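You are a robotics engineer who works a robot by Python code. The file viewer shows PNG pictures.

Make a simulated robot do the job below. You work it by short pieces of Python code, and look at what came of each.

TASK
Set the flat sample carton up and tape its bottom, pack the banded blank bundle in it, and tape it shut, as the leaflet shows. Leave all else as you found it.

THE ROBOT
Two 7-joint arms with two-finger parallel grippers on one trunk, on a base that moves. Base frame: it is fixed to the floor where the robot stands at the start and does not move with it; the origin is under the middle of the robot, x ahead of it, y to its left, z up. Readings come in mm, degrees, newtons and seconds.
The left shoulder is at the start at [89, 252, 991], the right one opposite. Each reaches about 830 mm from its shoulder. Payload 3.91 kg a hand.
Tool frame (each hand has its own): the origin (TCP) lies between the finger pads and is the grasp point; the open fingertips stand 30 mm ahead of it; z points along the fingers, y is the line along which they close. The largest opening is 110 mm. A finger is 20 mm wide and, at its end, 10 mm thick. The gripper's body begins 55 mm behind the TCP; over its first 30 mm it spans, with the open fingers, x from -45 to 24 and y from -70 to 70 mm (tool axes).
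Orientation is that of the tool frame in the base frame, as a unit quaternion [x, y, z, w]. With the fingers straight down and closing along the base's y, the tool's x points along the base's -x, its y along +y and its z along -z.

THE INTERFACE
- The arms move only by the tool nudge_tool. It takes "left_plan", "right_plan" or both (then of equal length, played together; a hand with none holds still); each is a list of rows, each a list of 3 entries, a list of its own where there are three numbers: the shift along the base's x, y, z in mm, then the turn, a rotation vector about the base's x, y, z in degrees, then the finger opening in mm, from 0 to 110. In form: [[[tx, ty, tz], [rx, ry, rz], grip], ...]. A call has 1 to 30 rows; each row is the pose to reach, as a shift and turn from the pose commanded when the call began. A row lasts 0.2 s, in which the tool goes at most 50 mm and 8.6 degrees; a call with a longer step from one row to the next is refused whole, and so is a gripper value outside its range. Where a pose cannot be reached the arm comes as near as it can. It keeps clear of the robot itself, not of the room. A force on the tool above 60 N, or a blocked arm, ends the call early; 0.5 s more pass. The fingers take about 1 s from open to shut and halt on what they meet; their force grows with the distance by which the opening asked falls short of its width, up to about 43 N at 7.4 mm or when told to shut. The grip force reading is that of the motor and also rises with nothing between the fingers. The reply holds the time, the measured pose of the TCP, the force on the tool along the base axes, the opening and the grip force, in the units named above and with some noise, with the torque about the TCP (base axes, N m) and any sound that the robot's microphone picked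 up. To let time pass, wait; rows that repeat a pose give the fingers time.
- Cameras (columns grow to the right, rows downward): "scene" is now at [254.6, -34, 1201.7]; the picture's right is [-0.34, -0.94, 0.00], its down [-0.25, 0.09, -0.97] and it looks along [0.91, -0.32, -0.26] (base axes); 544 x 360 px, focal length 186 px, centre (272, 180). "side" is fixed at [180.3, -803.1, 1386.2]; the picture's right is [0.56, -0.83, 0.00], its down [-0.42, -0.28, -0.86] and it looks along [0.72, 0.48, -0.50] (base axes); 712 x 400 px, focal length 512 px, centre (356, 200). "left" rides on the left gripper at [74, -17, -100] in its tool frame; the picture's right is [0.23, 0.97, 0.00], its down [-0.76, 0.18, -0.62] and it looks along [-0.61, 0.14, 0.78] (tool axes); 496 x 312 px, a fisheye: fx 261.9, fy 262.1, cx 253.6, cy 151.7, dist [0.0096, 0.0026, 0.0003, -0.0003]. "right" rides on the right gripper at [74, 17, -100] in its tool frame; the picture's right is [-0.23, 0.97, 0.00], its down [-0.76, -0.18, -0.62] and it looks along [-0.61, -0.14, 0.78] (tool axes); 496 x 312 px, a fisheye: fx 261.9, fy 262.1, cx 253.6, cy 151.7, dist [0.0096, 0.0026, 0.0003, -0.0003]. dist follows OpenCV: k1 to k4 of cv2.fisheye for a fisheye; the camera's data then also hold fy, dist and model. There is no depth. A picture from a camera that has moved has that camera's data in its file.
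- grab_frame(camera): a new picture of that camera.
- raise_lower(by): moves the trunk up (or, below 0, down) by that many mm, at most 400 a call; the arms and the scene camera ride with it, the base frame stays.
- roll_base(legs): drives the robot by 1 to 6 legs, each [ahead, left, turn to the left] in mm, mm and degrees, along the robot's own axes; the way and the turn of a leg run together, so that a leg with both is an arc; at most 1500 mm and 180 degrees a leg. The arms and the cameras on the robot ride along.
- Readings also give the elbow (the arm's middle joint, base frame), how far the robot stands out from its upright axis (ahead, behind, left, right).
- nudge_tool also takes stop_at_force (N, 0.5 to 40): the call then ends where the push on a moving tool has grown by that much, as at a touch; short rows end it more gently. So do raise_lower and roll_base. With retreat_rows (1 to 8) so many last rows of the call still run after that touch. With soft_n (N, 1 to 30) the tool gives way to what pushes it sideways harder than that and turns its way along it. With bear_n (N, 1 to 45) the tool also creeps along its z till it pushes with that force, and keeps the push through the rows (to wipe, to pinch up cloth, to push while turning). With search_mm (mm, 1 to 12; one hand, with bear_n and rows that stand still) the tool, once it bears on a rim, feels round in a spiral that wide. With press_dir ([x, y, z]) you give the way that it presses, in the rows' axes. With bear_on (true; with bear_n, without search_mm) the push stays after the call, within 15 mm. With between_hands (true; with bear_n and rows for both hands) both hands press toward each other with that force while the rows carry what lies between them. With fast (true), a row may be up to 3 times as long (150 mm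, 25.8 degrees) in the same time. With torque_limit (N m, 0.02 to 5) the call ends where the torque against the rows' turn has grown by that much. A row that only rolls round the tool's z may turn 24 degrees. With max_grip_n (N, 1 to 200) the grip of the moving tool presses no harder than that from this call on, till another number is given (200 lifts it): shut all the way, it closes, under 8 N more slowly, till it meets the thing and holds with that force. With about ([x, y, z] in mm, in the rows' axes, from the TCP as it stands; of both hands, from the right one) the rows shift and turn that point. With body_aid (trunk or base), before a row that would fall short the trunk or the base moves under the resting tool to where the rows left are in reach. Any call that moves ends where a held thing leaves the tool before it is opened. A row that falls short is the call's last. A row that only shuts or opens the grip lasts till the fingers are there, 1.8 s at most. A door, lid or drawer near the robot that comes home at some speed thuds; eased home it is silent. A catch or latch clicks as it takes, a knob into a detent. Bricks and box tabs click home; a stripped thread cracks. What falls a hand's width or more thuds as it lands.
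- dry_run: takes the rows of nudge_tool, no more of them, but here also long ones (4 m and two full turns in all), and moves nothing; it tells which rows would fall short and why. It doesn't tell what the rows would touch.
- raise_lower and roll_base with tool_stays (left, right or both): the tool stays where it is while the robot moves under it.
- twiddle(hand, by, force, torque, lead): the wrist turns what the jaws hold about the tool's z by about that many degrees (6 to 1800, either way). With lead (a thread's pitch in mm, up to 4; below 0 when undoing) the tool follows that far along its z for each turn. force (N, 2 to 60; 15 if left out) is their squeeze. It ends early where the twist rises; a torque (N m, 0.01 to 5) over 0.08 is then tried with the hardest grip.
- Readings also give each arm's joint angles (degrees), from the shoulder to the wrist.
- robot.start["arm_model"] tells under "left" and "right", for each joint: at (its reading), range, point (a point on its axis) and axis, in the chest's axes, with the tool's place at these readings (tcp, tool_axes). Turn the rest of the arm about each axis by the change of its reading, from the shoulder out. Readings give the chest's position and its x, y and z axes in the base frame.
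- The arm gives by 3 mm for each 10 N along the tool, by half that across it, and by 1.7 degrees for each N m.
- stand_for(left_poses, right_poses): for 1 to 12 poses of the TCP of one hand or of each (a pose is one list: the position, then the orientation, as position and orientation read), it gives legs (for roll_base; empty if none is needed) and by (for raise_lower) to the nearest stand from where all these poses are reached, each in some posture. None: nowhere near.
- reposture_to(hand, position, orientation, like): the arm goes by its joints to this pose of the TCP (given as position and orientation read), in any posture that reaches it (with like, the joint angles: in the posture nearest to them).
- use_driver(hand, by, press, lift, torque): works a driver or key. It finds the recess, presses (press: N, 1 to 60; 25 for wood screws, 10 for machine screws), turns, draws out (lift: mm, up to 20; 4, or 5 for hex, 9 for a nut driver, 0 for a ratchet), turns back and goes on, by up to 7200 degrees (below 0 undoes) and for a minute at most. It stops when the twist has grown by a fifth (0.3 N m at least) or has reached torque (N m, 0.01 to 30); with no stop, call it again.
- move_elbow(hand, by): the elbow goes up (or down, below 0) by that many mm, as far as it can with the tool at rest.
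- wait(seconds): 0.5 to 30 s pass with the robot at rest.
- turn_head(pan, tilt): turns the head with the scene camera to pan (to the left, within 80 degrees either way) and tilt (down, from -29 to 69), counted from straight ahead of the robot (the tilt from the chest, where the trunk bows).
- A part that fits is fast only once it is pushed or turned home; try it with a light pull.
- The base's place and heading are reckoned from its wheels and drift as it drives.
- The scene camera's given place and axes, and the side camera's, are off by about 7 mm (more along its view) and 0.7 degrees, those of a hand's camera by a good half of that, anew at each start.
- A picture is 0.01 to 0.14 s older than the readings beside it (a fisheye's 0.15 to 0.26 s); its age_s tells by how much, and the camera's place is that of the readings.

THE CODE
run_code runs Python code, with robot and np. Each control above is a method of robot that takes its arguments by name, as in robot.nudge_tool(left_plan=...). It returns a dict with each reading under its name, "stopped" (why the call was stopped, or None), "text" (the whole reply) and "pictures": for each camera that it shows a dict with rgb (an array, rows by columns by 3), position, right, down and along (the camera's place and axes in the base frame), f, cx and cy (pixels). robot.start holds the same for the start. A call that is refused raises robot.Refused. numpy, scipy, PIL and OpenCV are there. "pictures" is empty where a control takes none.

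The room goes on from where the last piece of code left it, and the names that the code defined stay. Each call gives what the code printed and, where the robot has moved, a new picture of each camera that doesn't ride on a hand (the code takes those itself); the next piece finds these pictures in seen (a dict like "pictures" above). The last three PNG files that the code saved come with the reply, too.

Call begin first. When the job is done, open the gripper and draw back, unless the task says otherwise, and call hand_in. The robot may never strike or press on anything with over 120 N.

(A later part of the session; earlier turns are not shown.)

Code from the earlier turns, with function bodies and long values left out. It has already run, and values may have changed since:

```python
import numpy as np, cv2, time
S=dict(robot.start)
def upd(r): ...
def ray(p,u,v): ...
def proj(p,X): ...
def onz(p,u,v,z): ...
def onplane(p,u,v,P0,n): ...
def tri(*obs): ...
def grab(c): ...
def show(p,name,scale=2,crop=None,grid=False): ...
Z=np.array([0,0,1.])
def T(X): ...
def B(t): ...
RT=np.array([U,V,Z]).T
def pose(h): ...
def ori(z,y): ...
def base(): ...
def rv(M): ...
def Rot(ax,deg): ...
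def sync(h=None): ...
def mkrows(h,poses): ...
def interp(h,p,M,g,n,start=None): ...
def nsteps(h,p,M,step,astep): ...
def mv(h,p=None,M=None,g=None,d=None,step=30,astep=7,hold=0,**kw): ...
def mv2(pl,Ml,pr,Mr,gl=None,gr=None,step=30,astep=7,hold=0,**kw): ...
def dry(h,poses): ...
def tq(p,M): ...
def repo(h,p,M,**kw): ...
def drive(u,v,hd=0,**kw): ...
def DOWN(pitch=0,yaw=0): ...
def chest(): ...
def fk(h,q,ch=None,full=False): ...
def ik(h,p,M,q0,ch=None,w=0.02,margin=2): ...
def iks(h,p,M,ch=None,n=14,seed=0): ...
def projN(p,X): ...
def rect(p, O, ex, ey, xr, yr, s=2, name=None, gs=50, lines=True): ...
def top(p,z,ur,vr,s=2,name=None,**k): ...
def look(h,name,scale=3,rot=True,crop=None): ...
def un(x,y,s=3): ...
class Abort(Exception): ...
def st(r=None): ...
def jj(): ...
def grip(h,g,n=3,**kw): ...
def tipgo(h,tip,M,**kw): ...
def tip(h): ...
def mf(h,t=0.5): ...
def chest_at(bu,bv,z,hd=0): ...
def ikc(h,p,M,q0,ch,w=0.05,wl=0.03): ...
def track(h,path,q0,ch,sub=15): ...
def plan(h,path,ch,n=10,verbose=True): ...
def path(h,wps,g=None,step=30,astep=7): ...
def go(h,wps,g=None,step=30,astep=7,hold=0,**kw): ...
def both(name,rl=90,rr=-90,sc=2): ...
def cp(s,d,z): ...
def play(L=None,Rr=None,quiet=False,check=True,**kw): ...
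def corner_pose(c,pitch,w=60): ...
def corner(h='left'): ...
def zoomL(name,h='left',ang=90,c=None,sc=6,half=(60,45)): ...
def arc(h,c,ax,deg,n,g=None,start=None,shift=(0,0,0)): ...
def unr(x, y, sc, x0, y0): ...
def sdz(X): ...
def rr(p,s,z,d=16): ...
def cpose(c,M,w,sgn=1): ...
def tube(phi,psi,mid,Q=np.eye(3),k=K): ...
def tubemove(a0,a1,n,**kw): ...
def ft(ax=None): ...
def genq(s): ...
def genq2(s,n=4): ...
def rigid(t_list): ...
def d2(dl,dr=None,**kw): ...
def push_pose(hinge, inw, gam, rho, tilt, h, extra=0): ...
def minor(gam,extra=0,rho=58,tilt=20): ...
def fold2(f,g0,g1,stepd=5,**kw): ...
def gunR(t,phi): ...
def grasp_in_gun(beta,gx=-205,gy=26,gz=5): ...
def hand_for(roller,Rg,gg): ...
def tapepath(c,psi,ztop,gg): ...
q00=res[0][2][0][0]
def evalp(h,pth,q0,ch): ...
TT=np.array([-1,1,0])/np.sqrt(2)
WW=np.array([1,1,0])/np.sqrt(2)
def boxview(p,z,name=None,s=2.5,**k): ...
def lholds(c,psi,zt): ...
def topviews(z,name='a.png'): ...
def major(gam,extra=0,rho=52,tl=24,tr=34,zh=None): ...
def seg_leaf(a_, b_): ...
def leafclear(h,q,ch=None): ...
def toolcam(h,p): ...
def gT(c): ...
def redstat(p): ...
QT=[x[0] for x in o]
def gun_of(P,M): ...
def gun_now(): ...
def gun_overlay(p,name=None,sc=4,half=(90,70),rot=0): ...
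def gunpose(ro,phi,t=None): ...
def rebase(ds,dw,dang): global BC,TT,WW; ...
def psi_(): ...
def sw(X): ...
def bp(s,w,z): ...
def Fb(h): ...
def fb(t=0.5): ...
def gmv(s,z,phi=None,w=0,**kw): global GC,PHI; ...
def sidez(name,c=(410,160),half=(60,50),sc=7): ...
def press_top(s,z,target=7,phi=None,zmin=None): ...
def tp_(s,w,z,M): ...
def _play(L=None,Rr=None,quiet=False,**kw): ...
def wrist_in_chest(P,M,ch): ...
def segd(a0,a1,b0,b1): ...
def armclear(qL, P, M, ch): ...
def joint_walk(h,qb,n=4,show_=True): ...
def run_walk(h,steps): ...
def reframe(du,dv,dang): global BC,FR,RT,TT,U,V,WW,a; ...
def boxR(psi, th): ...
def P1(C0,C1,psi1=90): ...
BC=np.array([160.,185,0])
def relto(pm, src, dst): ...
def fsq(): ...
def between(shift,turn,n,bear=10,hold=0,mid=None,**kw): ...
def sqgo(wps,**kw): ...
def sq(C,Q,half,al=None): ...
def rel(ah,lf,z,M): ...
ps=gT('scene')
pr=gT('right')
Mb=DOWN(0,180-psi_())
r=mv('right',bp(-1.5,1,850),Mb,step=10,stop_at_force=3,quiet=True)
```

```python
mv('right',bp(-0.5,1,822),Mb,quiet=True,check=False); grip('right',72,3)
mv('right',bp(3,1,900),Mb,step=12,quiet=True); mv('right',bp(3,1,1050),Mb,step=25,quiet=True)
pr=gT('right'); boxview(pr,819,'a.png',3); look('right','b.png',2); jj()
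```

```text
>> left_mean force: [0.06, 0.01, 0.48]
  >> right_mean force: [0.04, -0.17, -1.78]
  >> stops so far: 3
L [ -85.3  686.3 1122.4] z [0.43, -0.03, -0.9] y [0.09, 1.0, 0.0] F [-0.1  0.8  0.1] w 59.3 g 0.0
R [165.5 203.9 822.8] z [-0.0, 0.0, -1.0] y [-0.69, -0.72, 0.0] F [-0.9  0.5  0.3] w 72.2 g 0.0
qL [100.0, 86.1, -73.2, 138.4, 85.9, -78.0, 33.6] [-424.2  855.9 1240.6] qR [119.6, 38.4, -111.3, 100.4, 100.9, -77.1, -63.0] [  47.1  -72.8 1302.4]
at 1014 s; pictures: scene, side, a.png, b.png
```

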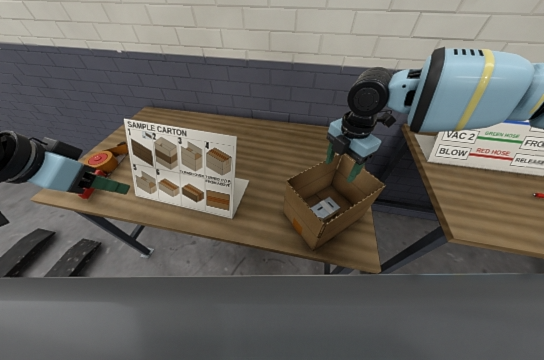

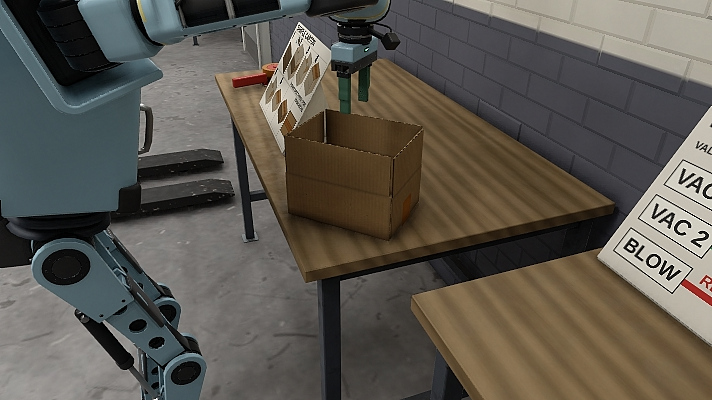

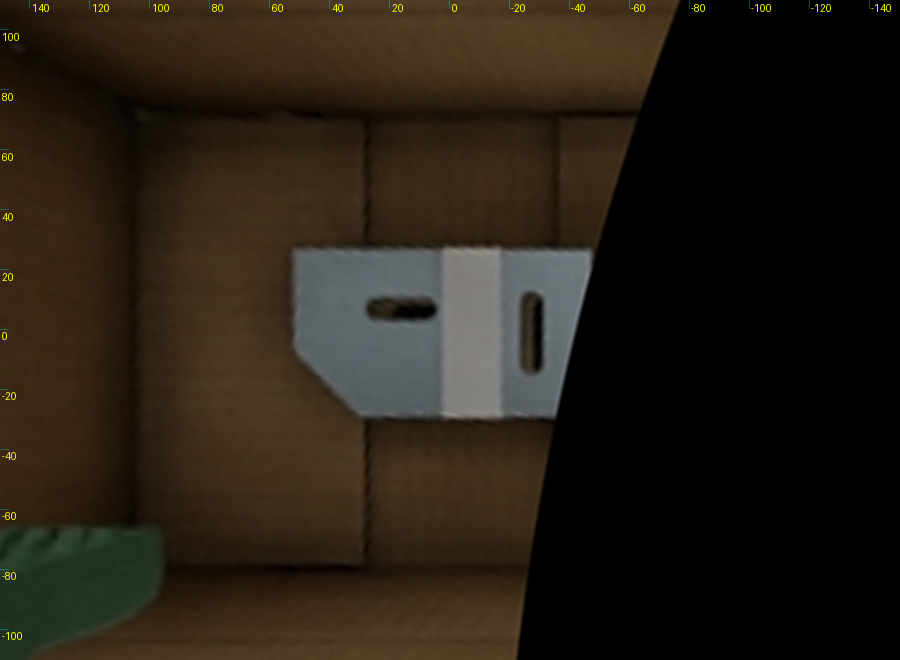

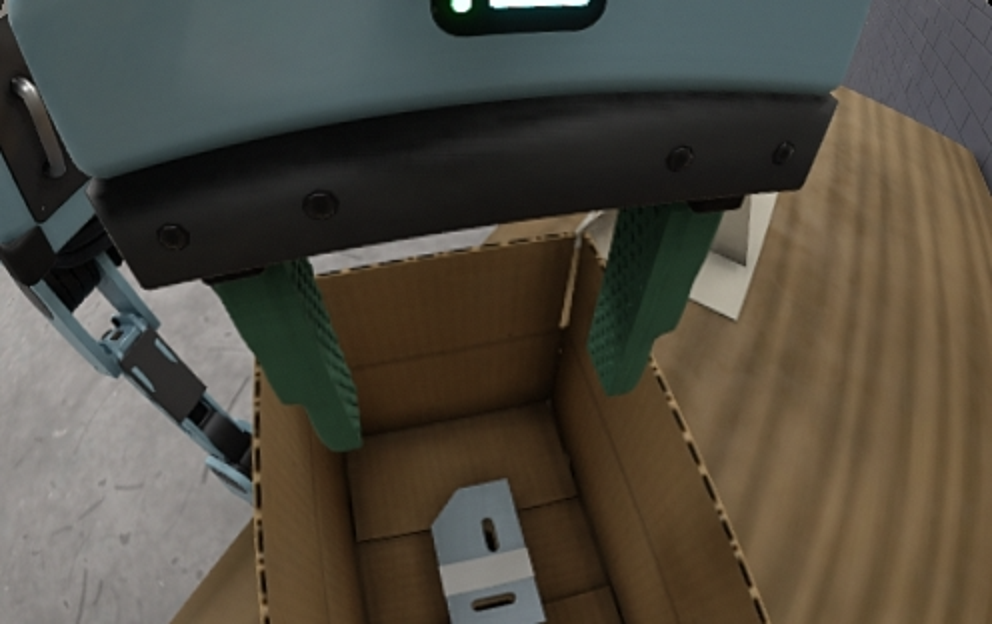

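```python
HZ=882
def minor(gam,extra=0,rho=58,tilt=20,zh=None):
    zh=HZ-2 if zh is None else zh
    return push_pose(bp(119,0,zh),-TT,gam,rho,tilt,'left',extra),push_pose(bp(-119,0,zh),TT,gam,rho,tilt,'right',extra)
l,r_=minor(0,18)
mv2(l[0]+Z*130,l[1],r_[0]+Z*100,r_[1],gl=0,gr=0); jj()
for i,h in enumerate(('left','right')): print(h,dry(h,[minor(0,18)[i]]+[minor(g)[i] for g in(0,30,60,90,110,125)]))
pl,pr=topviews(882)
```

```text
>> stops so far: 3
L [  51.4  312.  1097.1] z [0.25, -0.24, -0.94] y [0.69, 0.73, 0.0] F [-0.4  0.2  0.1] w 0.0 g 32.6
R [ 280.4   95.1 1065.9] z [-0.25, 0.24, -0.94] y [-0.69, -0.72, -0.0] F [-0.2 -0.4  1. ] w 0.0 g 30.1
qL [101.9, 12.9, -82.0, 107.4, 79.3, -81.4, 36.2] [ -81.9  656.1 1235.3] qR [110.0, 41.1, -102.9, 58.7, 118.4, -91.0, -105.5] [  50.5  -85.4 1261.2]
left every row is in reach
right every row is in reach
at 1017 s; pictures: scene, side, a.png
```

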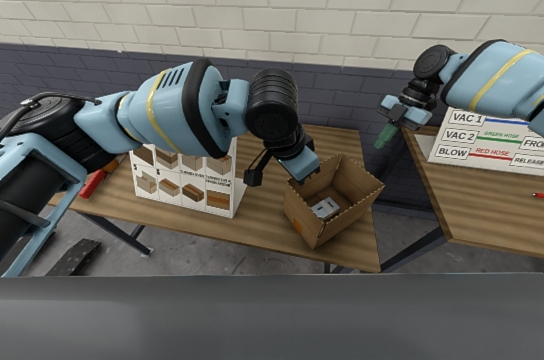

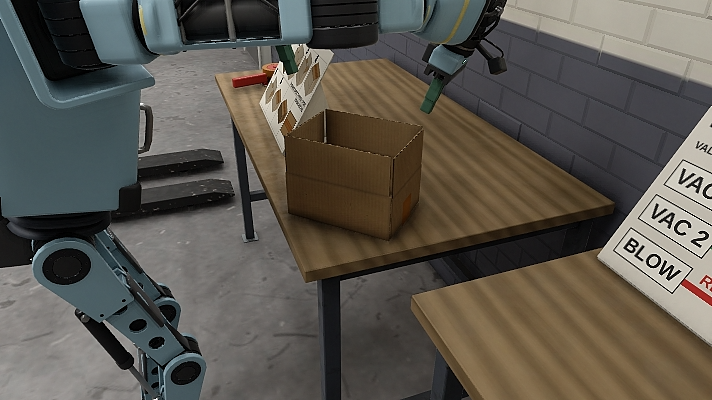

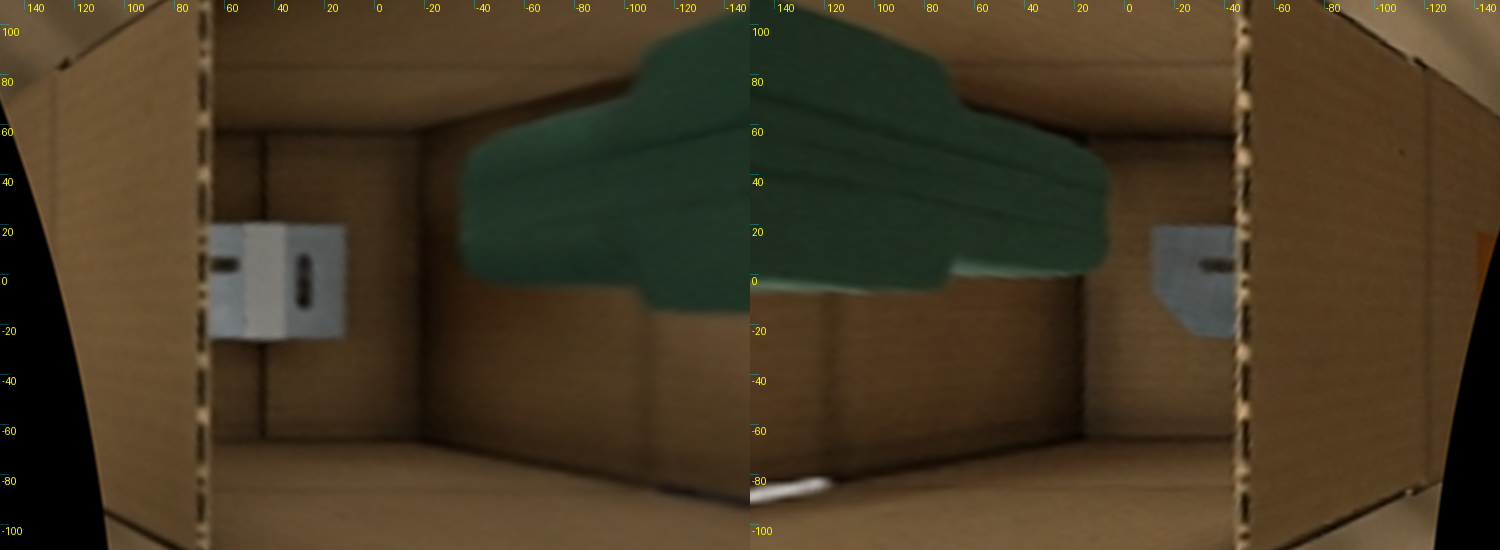

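```python
rebase(3,-1,0)
l,r_=minor(0,18); mv2(*l,*r_,quiet=True); l,r_=minor(0,0); mv2(*l,*r_,step=8,quiet=True); ft()
fold2(minor,0,45,quiet=True); ft(); fold2(minor,45,90,quiet=True); ft(); jj()
both('b.png',180,180,1.5); sidez('c.png',(360,150),(150,110),3)
```

```text
BC [163.5 204.9   0. ] psi 43.56
l [-0.2  0.1  0.1] [0.01, -0.0, -0.01] r [ 1.2 -1.2 -0.1] [-0.04, -0.03, 0.0]
l [-4.   2.   0.7] [0.03, 0.08, 0.0] r [ 2.6 -2.9  1.3] [-0.1, -0.03, 0.02]
l [-1.3  2.7  3.7] [0.09, 0.04, -0.01] r [ 0.9 -1.8  3.3] [-0.05, -0.08, -0.02]
qL [85.7, -0.5, -94.1, 81.3, 64.2, -65.6, 27.5] [ -75.3  572.5 1137. ] qR [98.1, 40.4, -108.4, 74.0, 114.0, -68.9, -95.9] [  50.   -81.2 1204.2]
at 1026 s; pictures: scene, side, b.png, c.png
```

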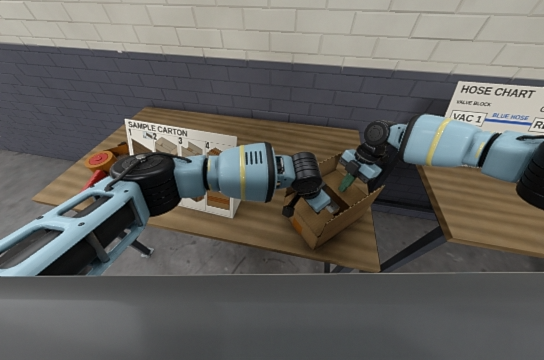

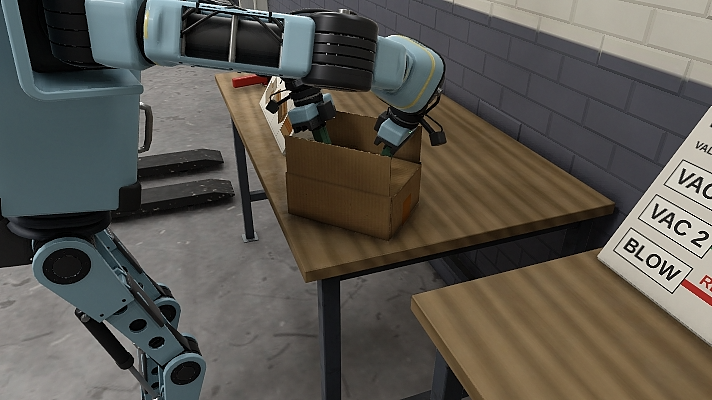

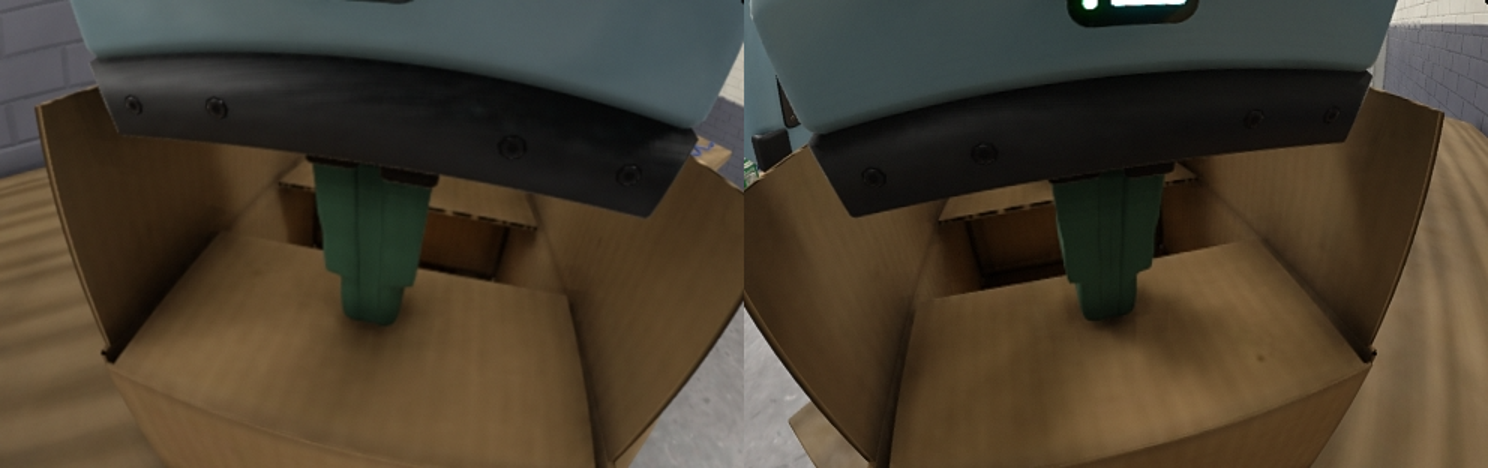

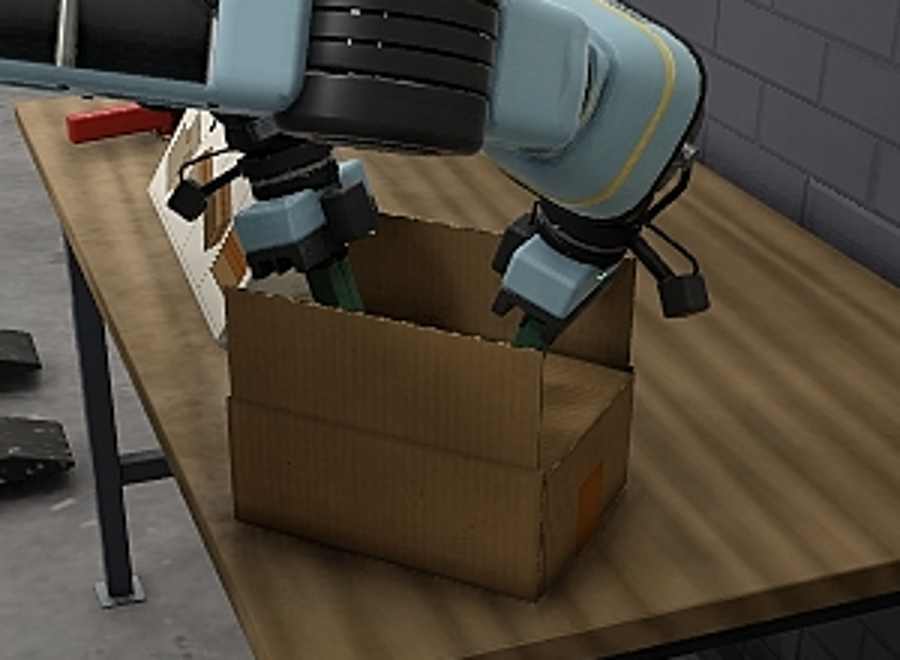

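```python
fold2(minor,90,117,stepd=4,quiet=True); ft(); upd(robot.wait(seconds=12)); ft()
for g in(105,97,92,87,82,76):
    fold2(minor,g+5,g,quiet=True,check=False); print(g,end=' '); ft()
both('b.png',180,180,1.5); sidez('c.png',(360,150),(150,110),3)
```

```text
l [ 1.3 -0.6  3.9] [-0.04, -0.03, -0.01] r [ 0.7 -0.3  3.2] [-0.01, -0.04, -0.01]
l [1.2 0.1 2.4] [-0.03, -0.05, 0.01] r [0.5 0.1 2.5] [-0.03, -0.02, 0.01]
105 l [-0.2  0.2  1.5] [-0.02, -0.0, 0.0] r [0.1 0.3 1.8] [0.02, 0.02, 0.03]
97 l [-0.  -0.1  0.3] [-0.01, -0.02, 0.02] r [0.  0.6 0.5] [0.01, -0.02, -0.01]
92 l [ 0.4 -0.1 -0.2] [0.01, -0.02, 0.01] r [0.5 0.  0.7] [0.03, -0.04, 0.01]
87 l [ 0.  -0.1  0.2] [0.01, 0.01, 0.02] r [-0.2  0.1 -0.6] [-0.02, 0.02, -0.02]
82 l [0.  0.  0.2] [0.0, 0.0, 0.03] r [ 0.2  0.1 -0.1] [-0.01, -0.01, -0.01]
76 l [-0.1  0.1  0.2] [-0.02, 0.01, -0.01] r [ 0.2  0.2 -0.1] [0.03, -0.01, -0.01]
at 1048 s; pictures: scene, side, b.png, c.png
```

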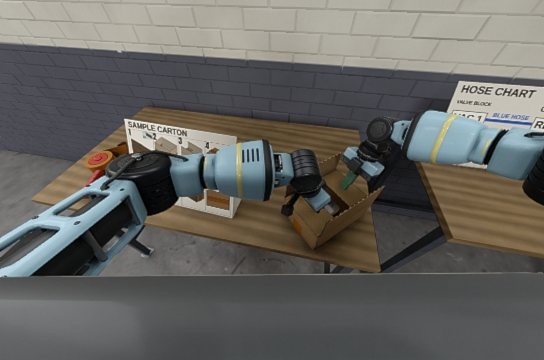

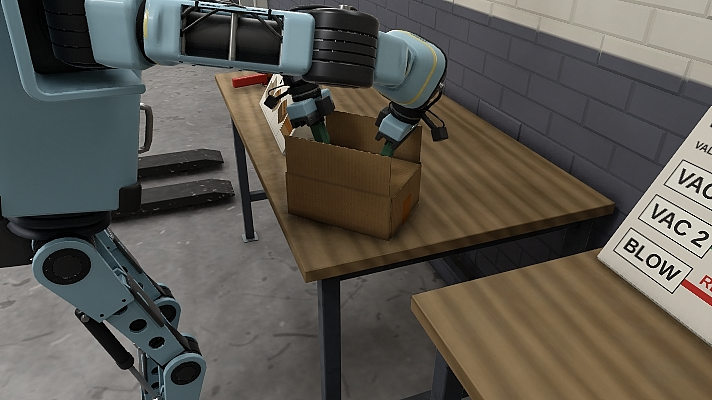

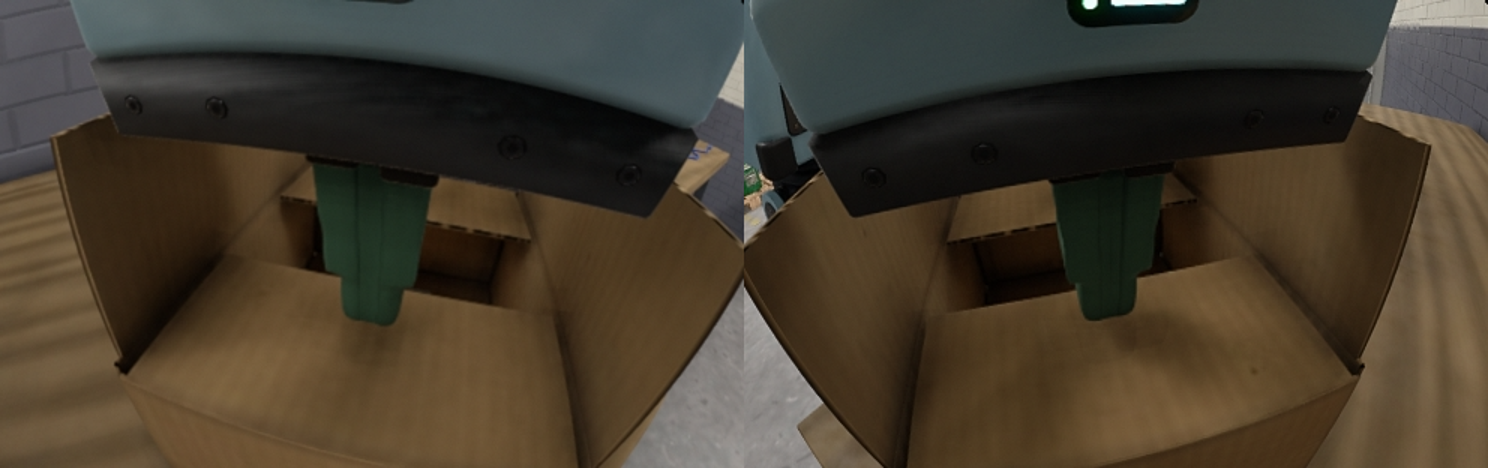

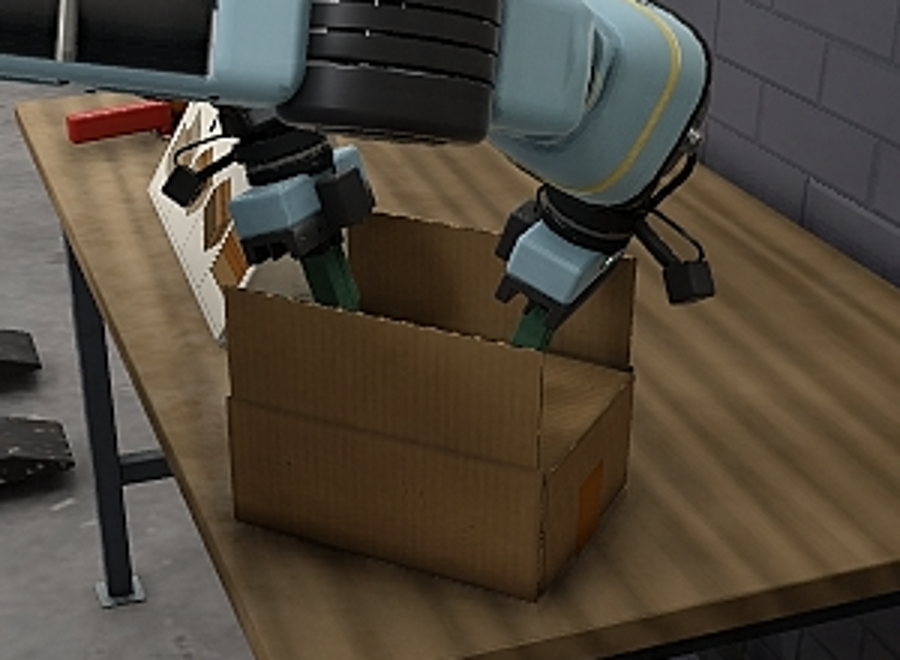

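```python
d2(Z*170+TT*20,Z*170-TT*20,quiet=True)
drive(-325,305,0)
l,r_=major(0,18); print(l[0],r_[0])
mv2(l[0]+Z*120,l[1],r_[0]+Z*120,r_[1]); jj(); print(chest()[0])
for i,h in enumerate(('left','right')): print(h,dry(h,[major(0,18)[i]]+[major(g)[i] for g in(0,30,60,90)]))
o=track('left',[major(0,18)[0]]+[major(g)[0] for g in(0,45,90)],S['left_joint angles'],chest()); print([leafclear('left',x[0]) for x in o],[x[2].round().tolist() for x in o])
pl,pr=topviews(881)
```

```text
base [-321.9  304.8    0.3] None
[245.9 295.9 963.4] [ 77.7 110.4 960.9]
  >> stops so far: 3
L [ 245.3  294.4 1084.3] z [-0.28, -0.29, -0.91] y [0.72, -0.69, -0.0] F [0.3 0.4 0.2] w 0.0 g 32.3
R [  78.7  109.7 1081.7] z [0.39, 0.41, -0.83] y [-0.73, 0.69, -0.0] F [ 0.6  0.1 -0.2] w 0.0 g 30.5
qL [101.2, -7.1, -72.9, 26.2, 97.4, -100.2, -98.5] [  28.3  487.8 1234.7] qR [120.6, 65.3, -109.4, 133.9, 77.8, -51.2, 26.8] [-141.1 -237.8 1275.5]
[-321.4  304.  1240.1]
left every row is in reach
right every row is in reach
[153, 153, 164, 166] [[14.0, 464.0, 1180.0], [18.0, 486.0, 1171.0], [17.0, 499.0, 1156.0], [10.0, 490.0, 1139.0]]
at 1055 s; pictures: scene, side, a.png
```

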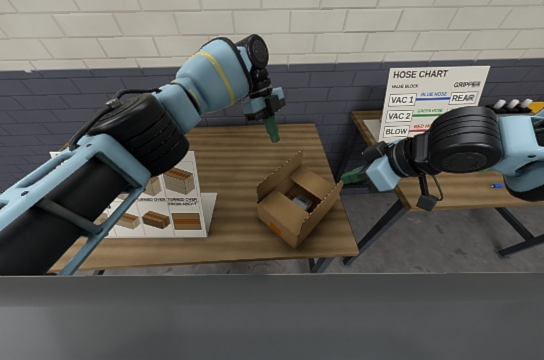

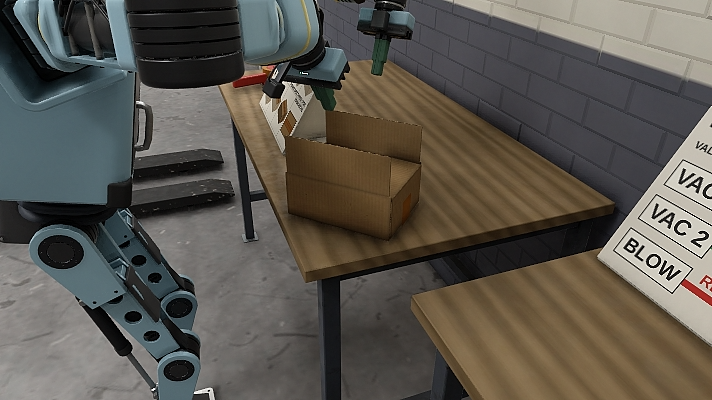

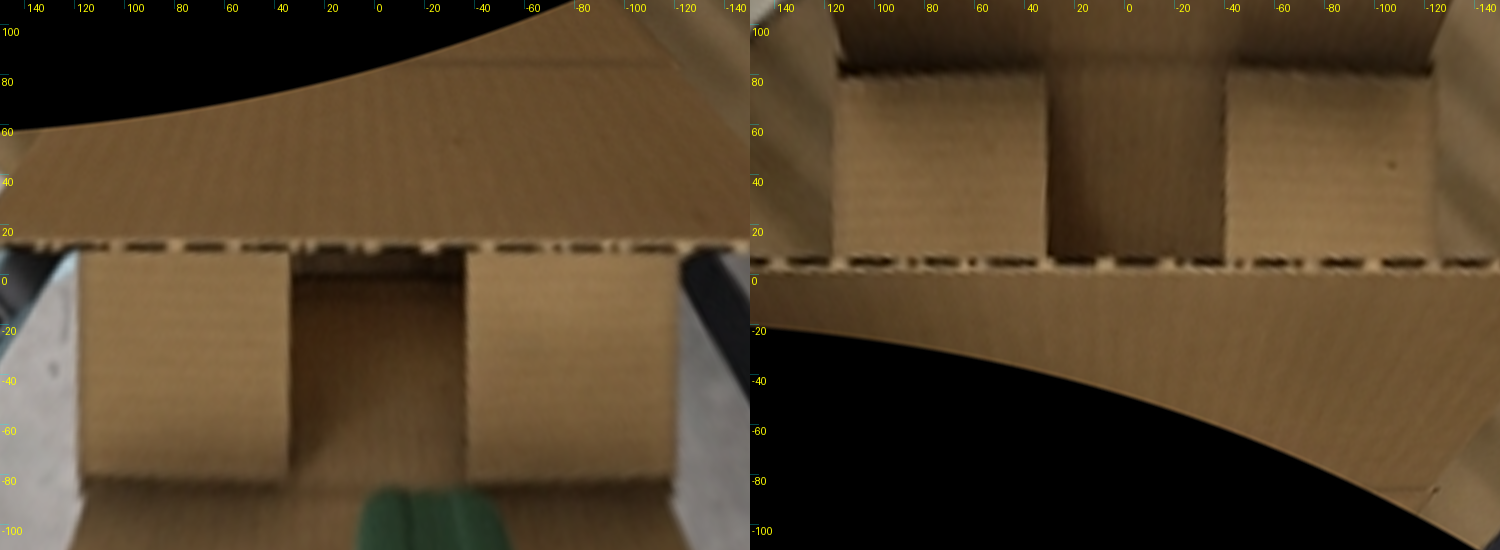

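```python
rebase(-2.5,-0.5,0.2)
r=upd(robot.raise_lower(by=-55,tool_stays='both')); sync()
l,r_=major(0,18); mv2(*l,*r_,quiet=True); l,r_=major(0,0); mv2(*l,*r_,step=8,quiet=True); ft(); jj()
fold2(major,0,40,quiet=True); ft(); fold2(major,40,70,quiet=True); ft(); fold2(major,70,82,stepd=3,quiet=True); ft(); jj()
both('b.png',180,180,1.5); sidez('c.png',(360,150),(150,110),3)
```

```text
BC [164.9 202.8   0. ] psi 43.36
l [1.4 1.5 0.4] [0.04, -0.06, -0.02] r [-1.5 -1.4  0.8] [-0.01, 0.02, -0.01]
qL [100.9, 1.5, -73.4, 49.9, 94.7, -93.4, -85.7] [  53.7  538.  1121.9] qR [117.3, 64.0, -108.6, 135.3, 63.0, -48.6, 33.4] [-101.2 -234.3 1183.5]
l [3.8 5.6 0.7] [0.14, -0.07, 0.0] r [-4.4 -5.2  1.6] [-0.1, 0.05, -0.04]
l [4.6 3.8 5.1] [0.11, -0.13, 0.02] r [-4.6 -4.4  4.5] [-0.12, 0.12, -0.02]
l [3.8 2.  5.9] [0.05, -0.08, 0.0] r [-3.8 -2.9  5.7] [-0.05, 0.09, 0.02]
qL [97.6, 0.6, -76.8, 58.7, 93.3, -87.4, -77.5] [  50.4  532.1 1091.9] qR [113.6, 52.0, -109.2, 125.7, 57.9, -46.0, 39.0] [ -44.9 -190.1 1169.4]
at 1066 s; pictures: scene, side, b.png, c.png
```

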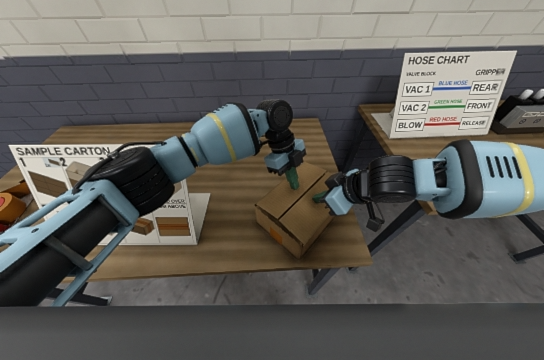

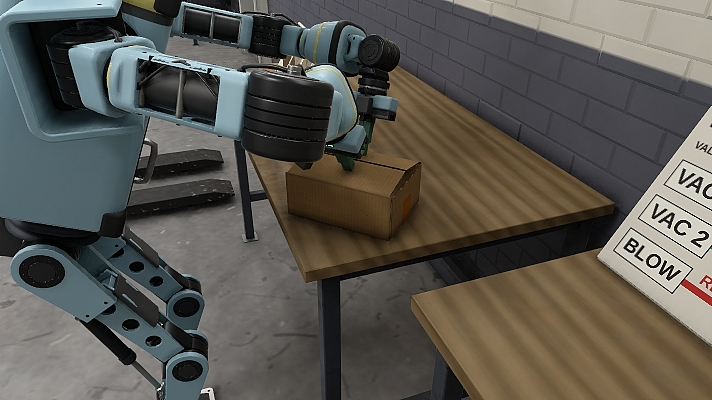

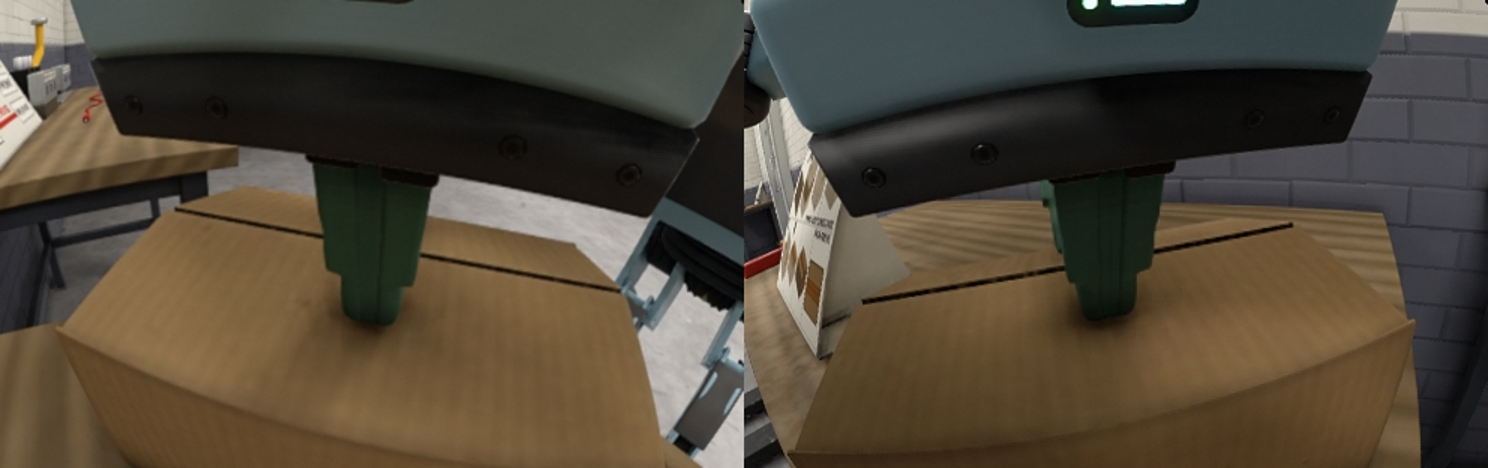

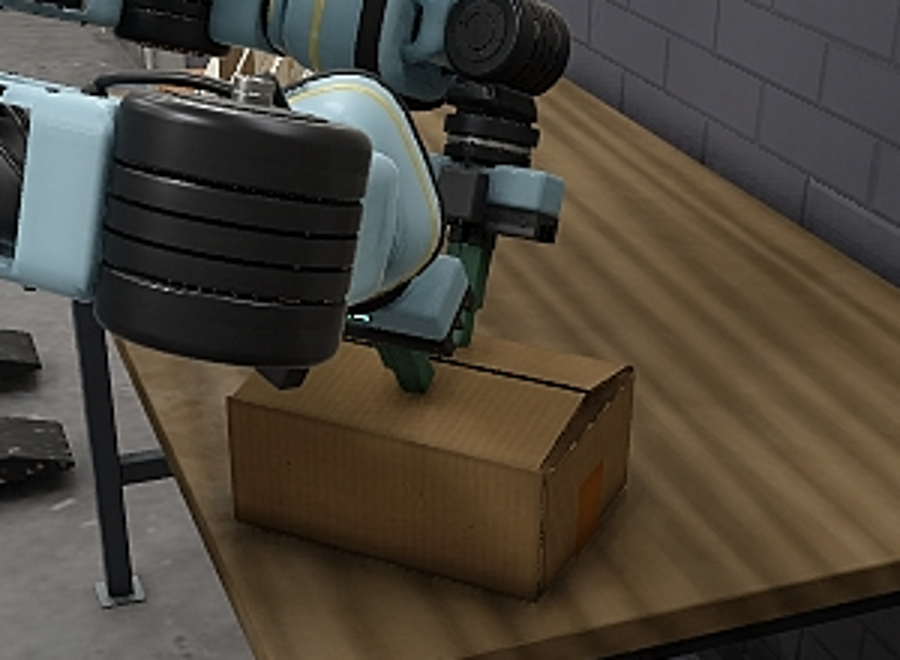

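```python
g0=82
for g in(86,89,91,93,95,97,99):
    fold2(major,g0,g,quiet=True,check=False); g0=g; fl=mf('left'); fr=RT.T@np.array(S['right_mean force'])
    lows=[(tip(h)[2]-10*abs(pose(h)[1][2,0])).round(1) for h in('left','right')]; print(g,fl,fr,lows)
    if min(fl[2],fr[2])>9.5: break
upd(robot.wait(seconds=30)); ft()
pl,pr=topviews(886); both('b.png',180,180,1.5); sidez('c.png',(360,170),(100,75),5)
```

```text
86 [4.3 2.2 5.9] [-2.6 -3.5  5.5] [np.float64(889.7), np.float64(890.4)]
89 [1.3 2.5 5.6] [-2.2 -3.   5. ] [np.float64(888.0), np.float64(888.6)]
91 [2.  2.3 5. ] [-1.9 -1.9  4.3] [np.float64(887.4), np.float64(886.4)]
93 [2.3 2.5 5.3] [-2.  -1.7  4.9] [np.float64(885.5), np.float64(886.3)]
95 [2.4 2.3 5. ] [-2.5 -2.2  5.1] [np.float64(883.9), np.float64(884.6)]
97 [2.8 2.4 9.3] [-2.5 -2.8  8. ] [np.float64(883.7), np.float64(884.5)]
99 [ 2.7  3.  11.5] [-2.8 -3.4 11.5] [np.float64(883.6), np.float64(884.4)]
l [ 3.   2.8 10.5] [0.08, -0.05, 0.0] r [-2.5 -3.6 11.1] [-0.04, 0.03, 0.04]
at 1103 s; pictures: scene, side, a.png, b.png, c.png
```

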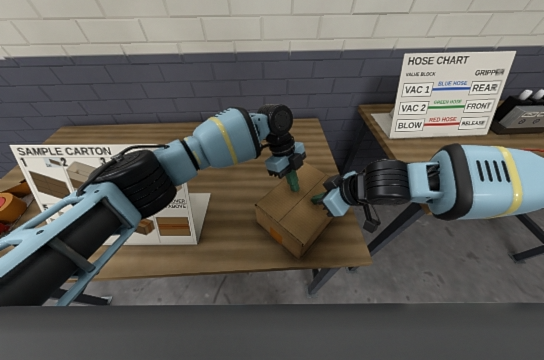

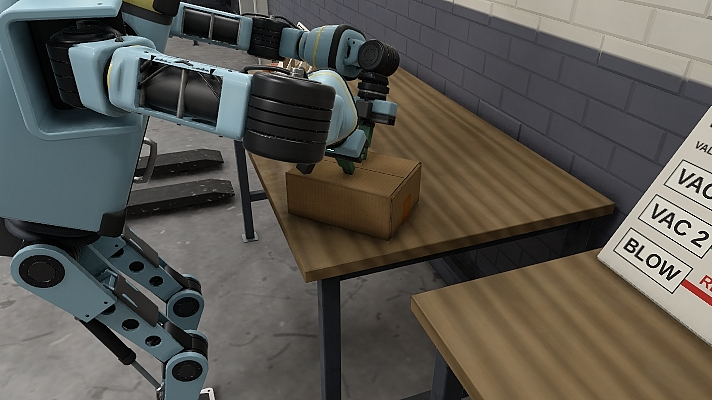

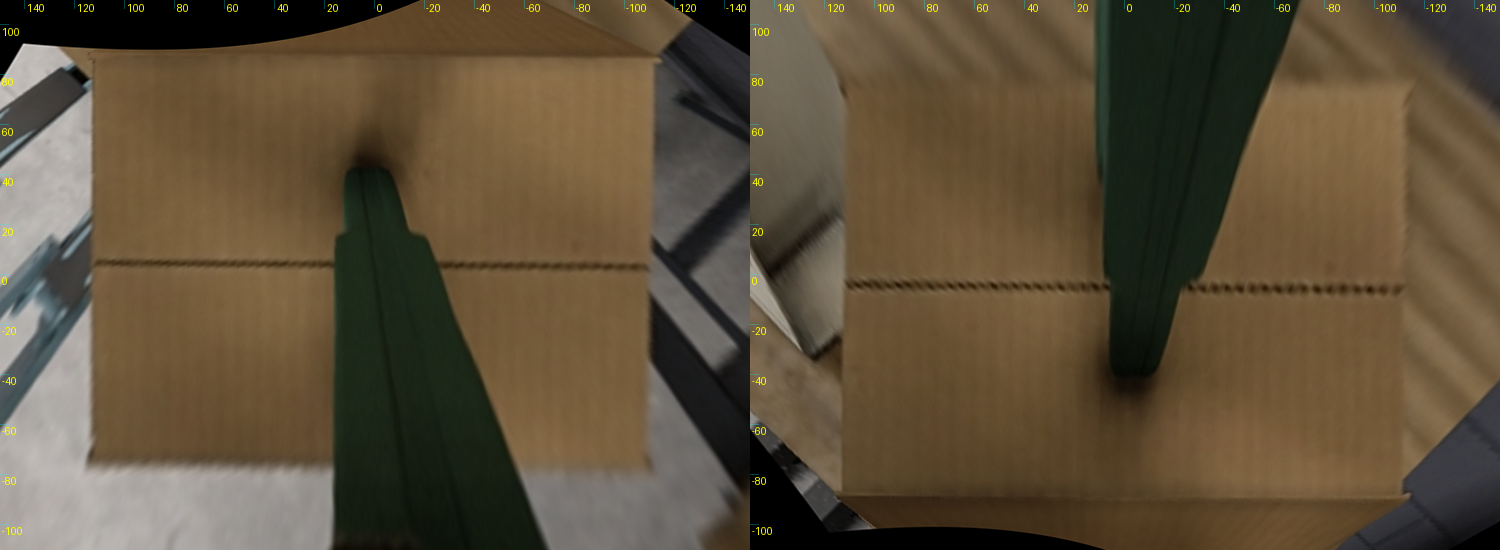

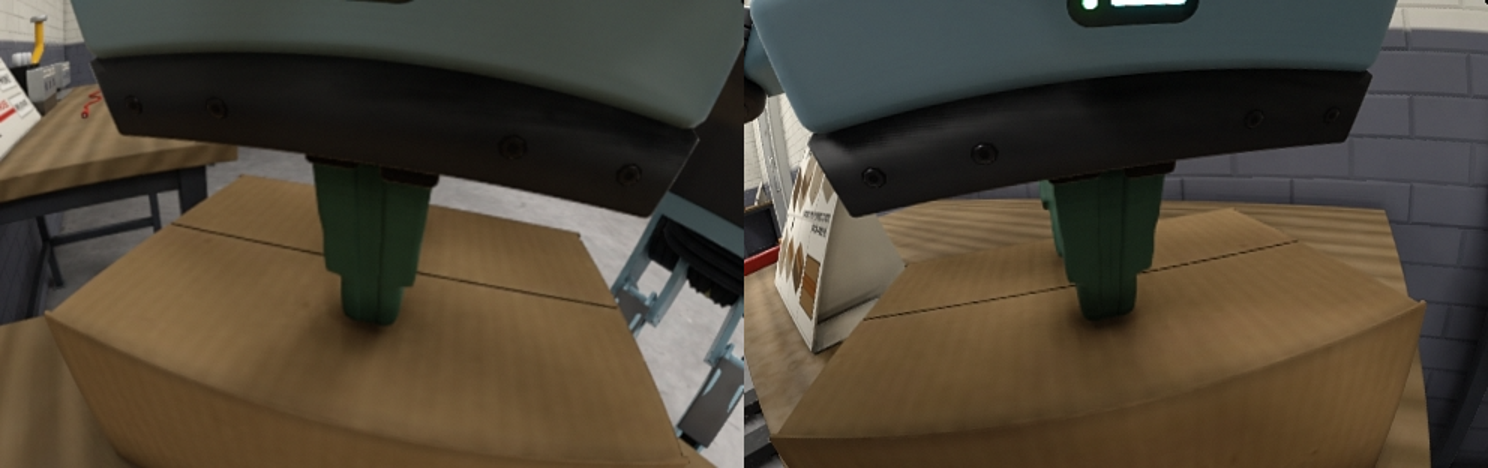

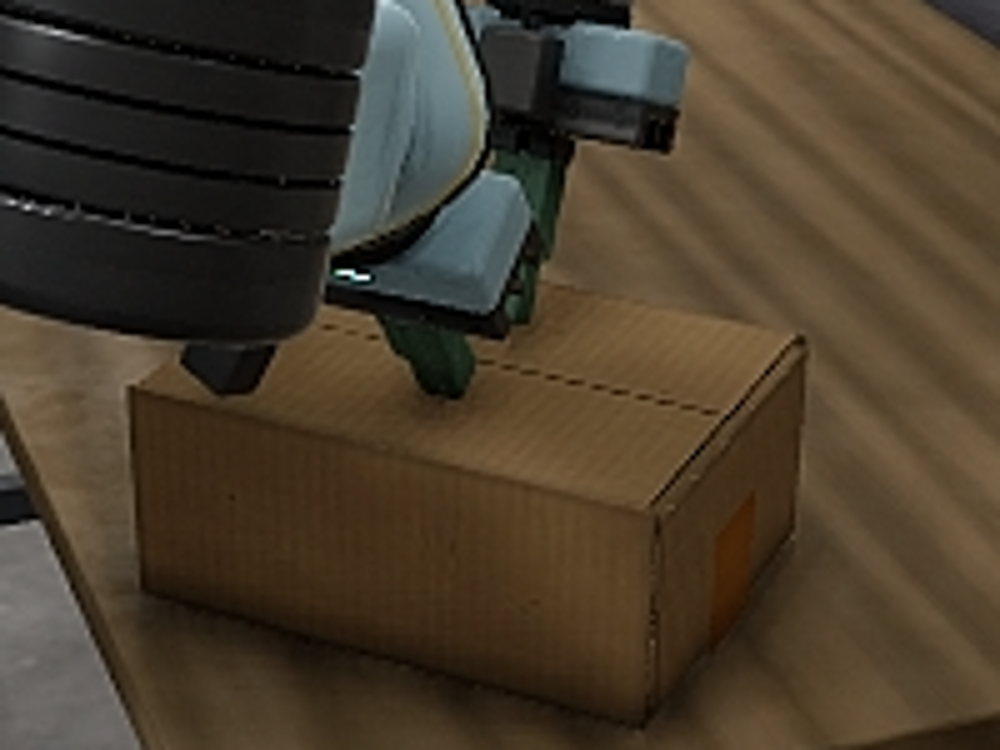

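```python
rebase(1,-0.7,-0.4)
for i in range(2): upd(robot.wait(seconds=30))
ft()
g0=99
for g in(90,80,74,68,60):
    fold2(major,g0,g,quiet=True,check=False); g0=g; print(g,end=' '); ft()
d2(Z*110+WW*15,Z*110-WW*15,quiet=True)
pl,pr=topviews(884); sidez('c.png',(360,170),(100,75),5)
print(QT,q00)
```

```text
BC [163.7 203.    0. ] psi 43.76
l [ 2.7  3.  10.7] [0.08, -0.03, 0.0] r [-2.9 -3.  11. ] [-0.03, -0.02, 0.02]
90 l [-0.8  0.3  2.5] [0.01, -0.01, -0.01] r [ 1.9 -0.5  2.8] [-0.0, -0.05, -0.01]
80 l [-0.4 -0.5  1.8] [-0.03, -0.01, 0.01] r [-0.9 -0.   1.2] [-0.0, 0.06, 0.03]
74 l [-0.8  1.   1.8] [0.03, 0.02, 0.01] r [ 0.  -0.2  1. ] [-0.04, -0.01, 0.03]
68 l [-0.2 -0.5  0.8] [0.01, 0.02, 0.03] r [ 0.4 -0.2 -0.1] [0.01, 0.02, 0.01]
60 l [-0.2 -0.1 -0.4] [0.01, -0.02, 0.01] r [ 0.1 -0.3 -0.2] [0.02, 0.05, -0.01]
[array([114.4,  44. , -90.5,  69.2, -64.5,  53.8, -23.9]), array([123.8,  45.6, -92.3,  79.8, -72.7,  55.1, -12.5]), array([128.5,  46.6, -94. , 106.6, -96.9,  54.5,  17.2]), array([ 140.6,    1.8, -100.4,  130.2, -124.5,   93.7,   68.1]), array([ 133.3,   -6.7, -111.8,  129.4, -134.3,   95.4,   78.9]), array([ 131.5,   24.1, -105.7,  131.5, -129.8,   67.3,   69. ])] [106.1  16.2 -87.2  34.9 -55.6  63.8 -46.2]
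at 1172 s; pictures: scene, side, a.png, c.png
```

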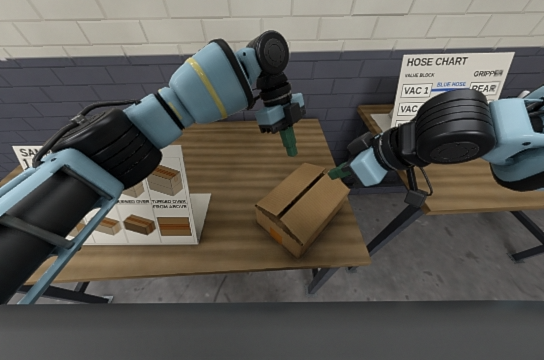

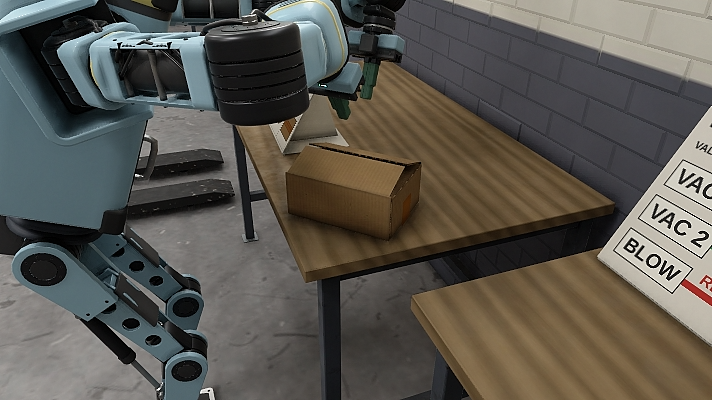

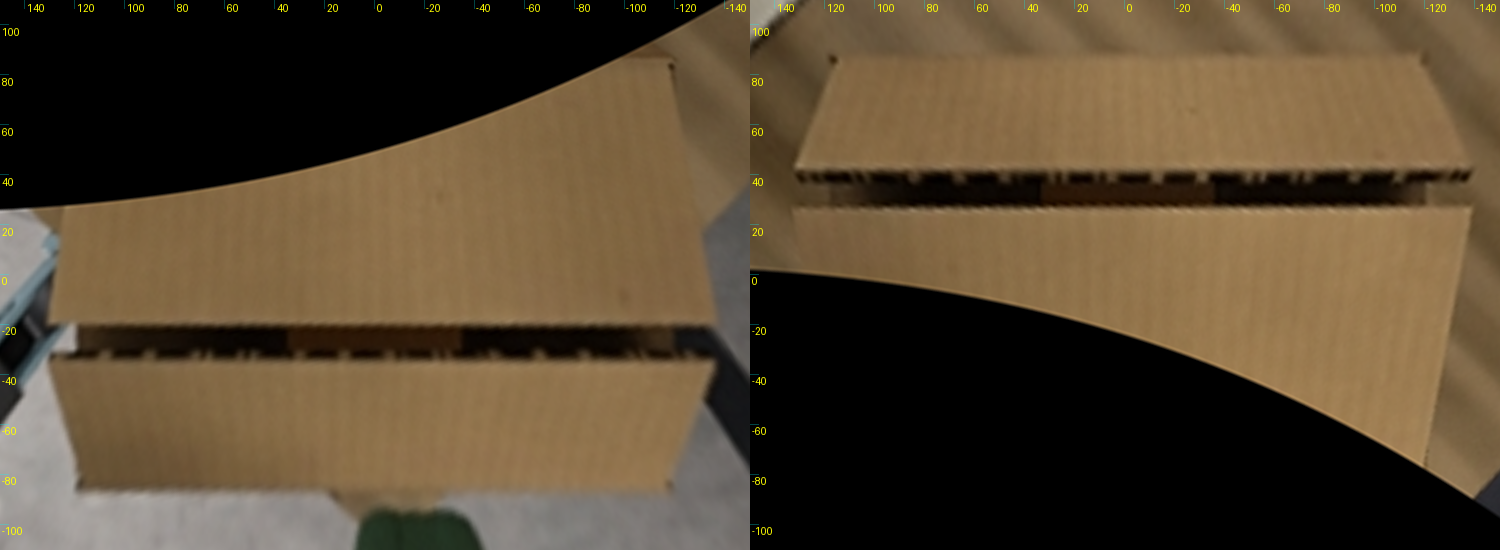

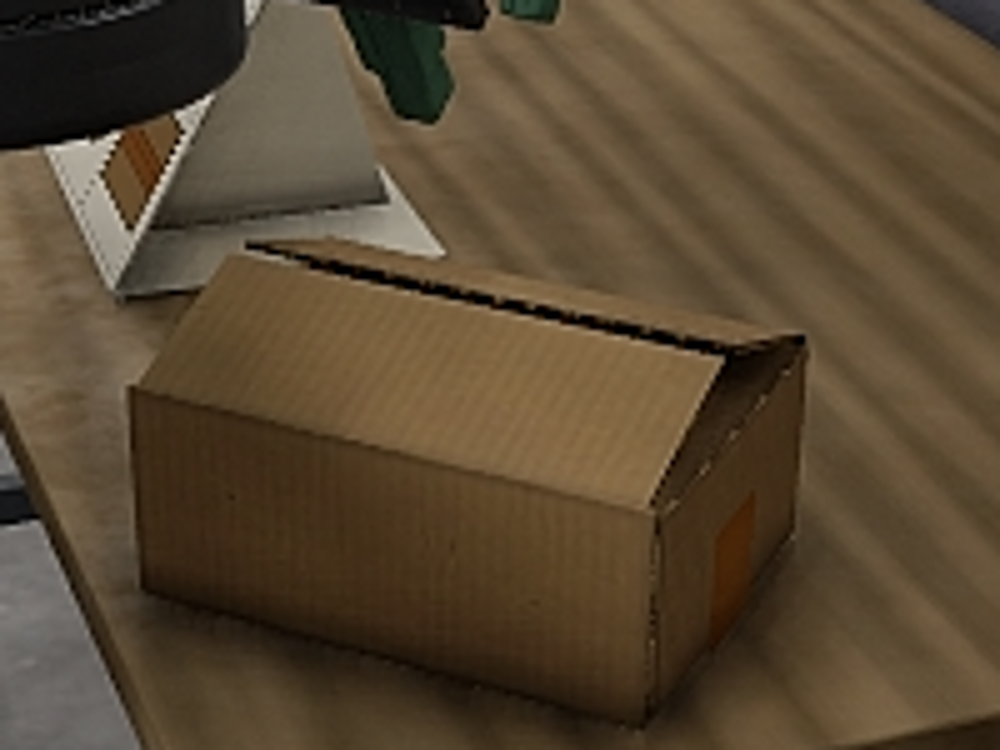

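```python
d2(Z*60,quiet=True)
drive(-500,305,0)
mv2(*rel(380,330,1120,DOWN(20,-30)),*rel(430,-200,1080,DOWN(30,15)),gl=60,gr=56); jj()
drive(-520,1185,0); drive(-430,1185,0)
mv('right',[70,1100,960],DOWN(35,15)); jj()
pr=gT('right'); top(pr,824,(20,420),(980,1300),2.5,'a.png',gs=20,lines=False); look('right','b.png',2)
```

```text
base [-500.9  306.4   -0.2] None
  >> stops so far: 3
L [-119.8  633.3 1119.1] z [0.29, -0.18, -0.94] y [0.5, 0.87, -0.01] F [-0.1 -0.4  0.1] w 59.8 g 0.1
R [ -70.3  103.8 1078.7] z [0.48, 0.12, -0.87] y [-0.26, 0.97, -0.0] F [ 0.7 -0.2 -0.2] w 55.8 g 0.0
qL [100.6, 80.8, -54.0, 131.8, 98.4, -91.1, 22.1] [-368.4  880.8 1187. ] qR [132.7, 57.2, -100.4, 135.7, 75.8, -74.1, 66.6] [-261.5 -211.9 1254. ]
base [-523.3 1163.9    0.8] None
base [-431.1 1185.8   -0.3] None
  >> stops so far: 3
L [ -49.1 1516.8 1120.7] z [0.3, -0.17, -0.94] y [0.5, 0.87, -0.0] F [ 0.3 -0.3 -0.6] w 59.8 g 0.0
R [  70.7 1099.5  959.6] z [0.55, 0.15, -0.82] y [-0.26, 0.97, 0.0] F [-0.5 -0.4 -0.3] w 55.8 g 0.0
qL [101.3, 80.6, -53.5, 131.6, 98.9, -91.8, 22.0] [-293.2 1760.5 1182.2] qR [115.7, 33.0, -106.3, 119.5, 49.7, -68.1, 83.2] [ -82.3  775.7 1192.5]
at 1191 s; pictures: scene, side, a.png, b.png
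```

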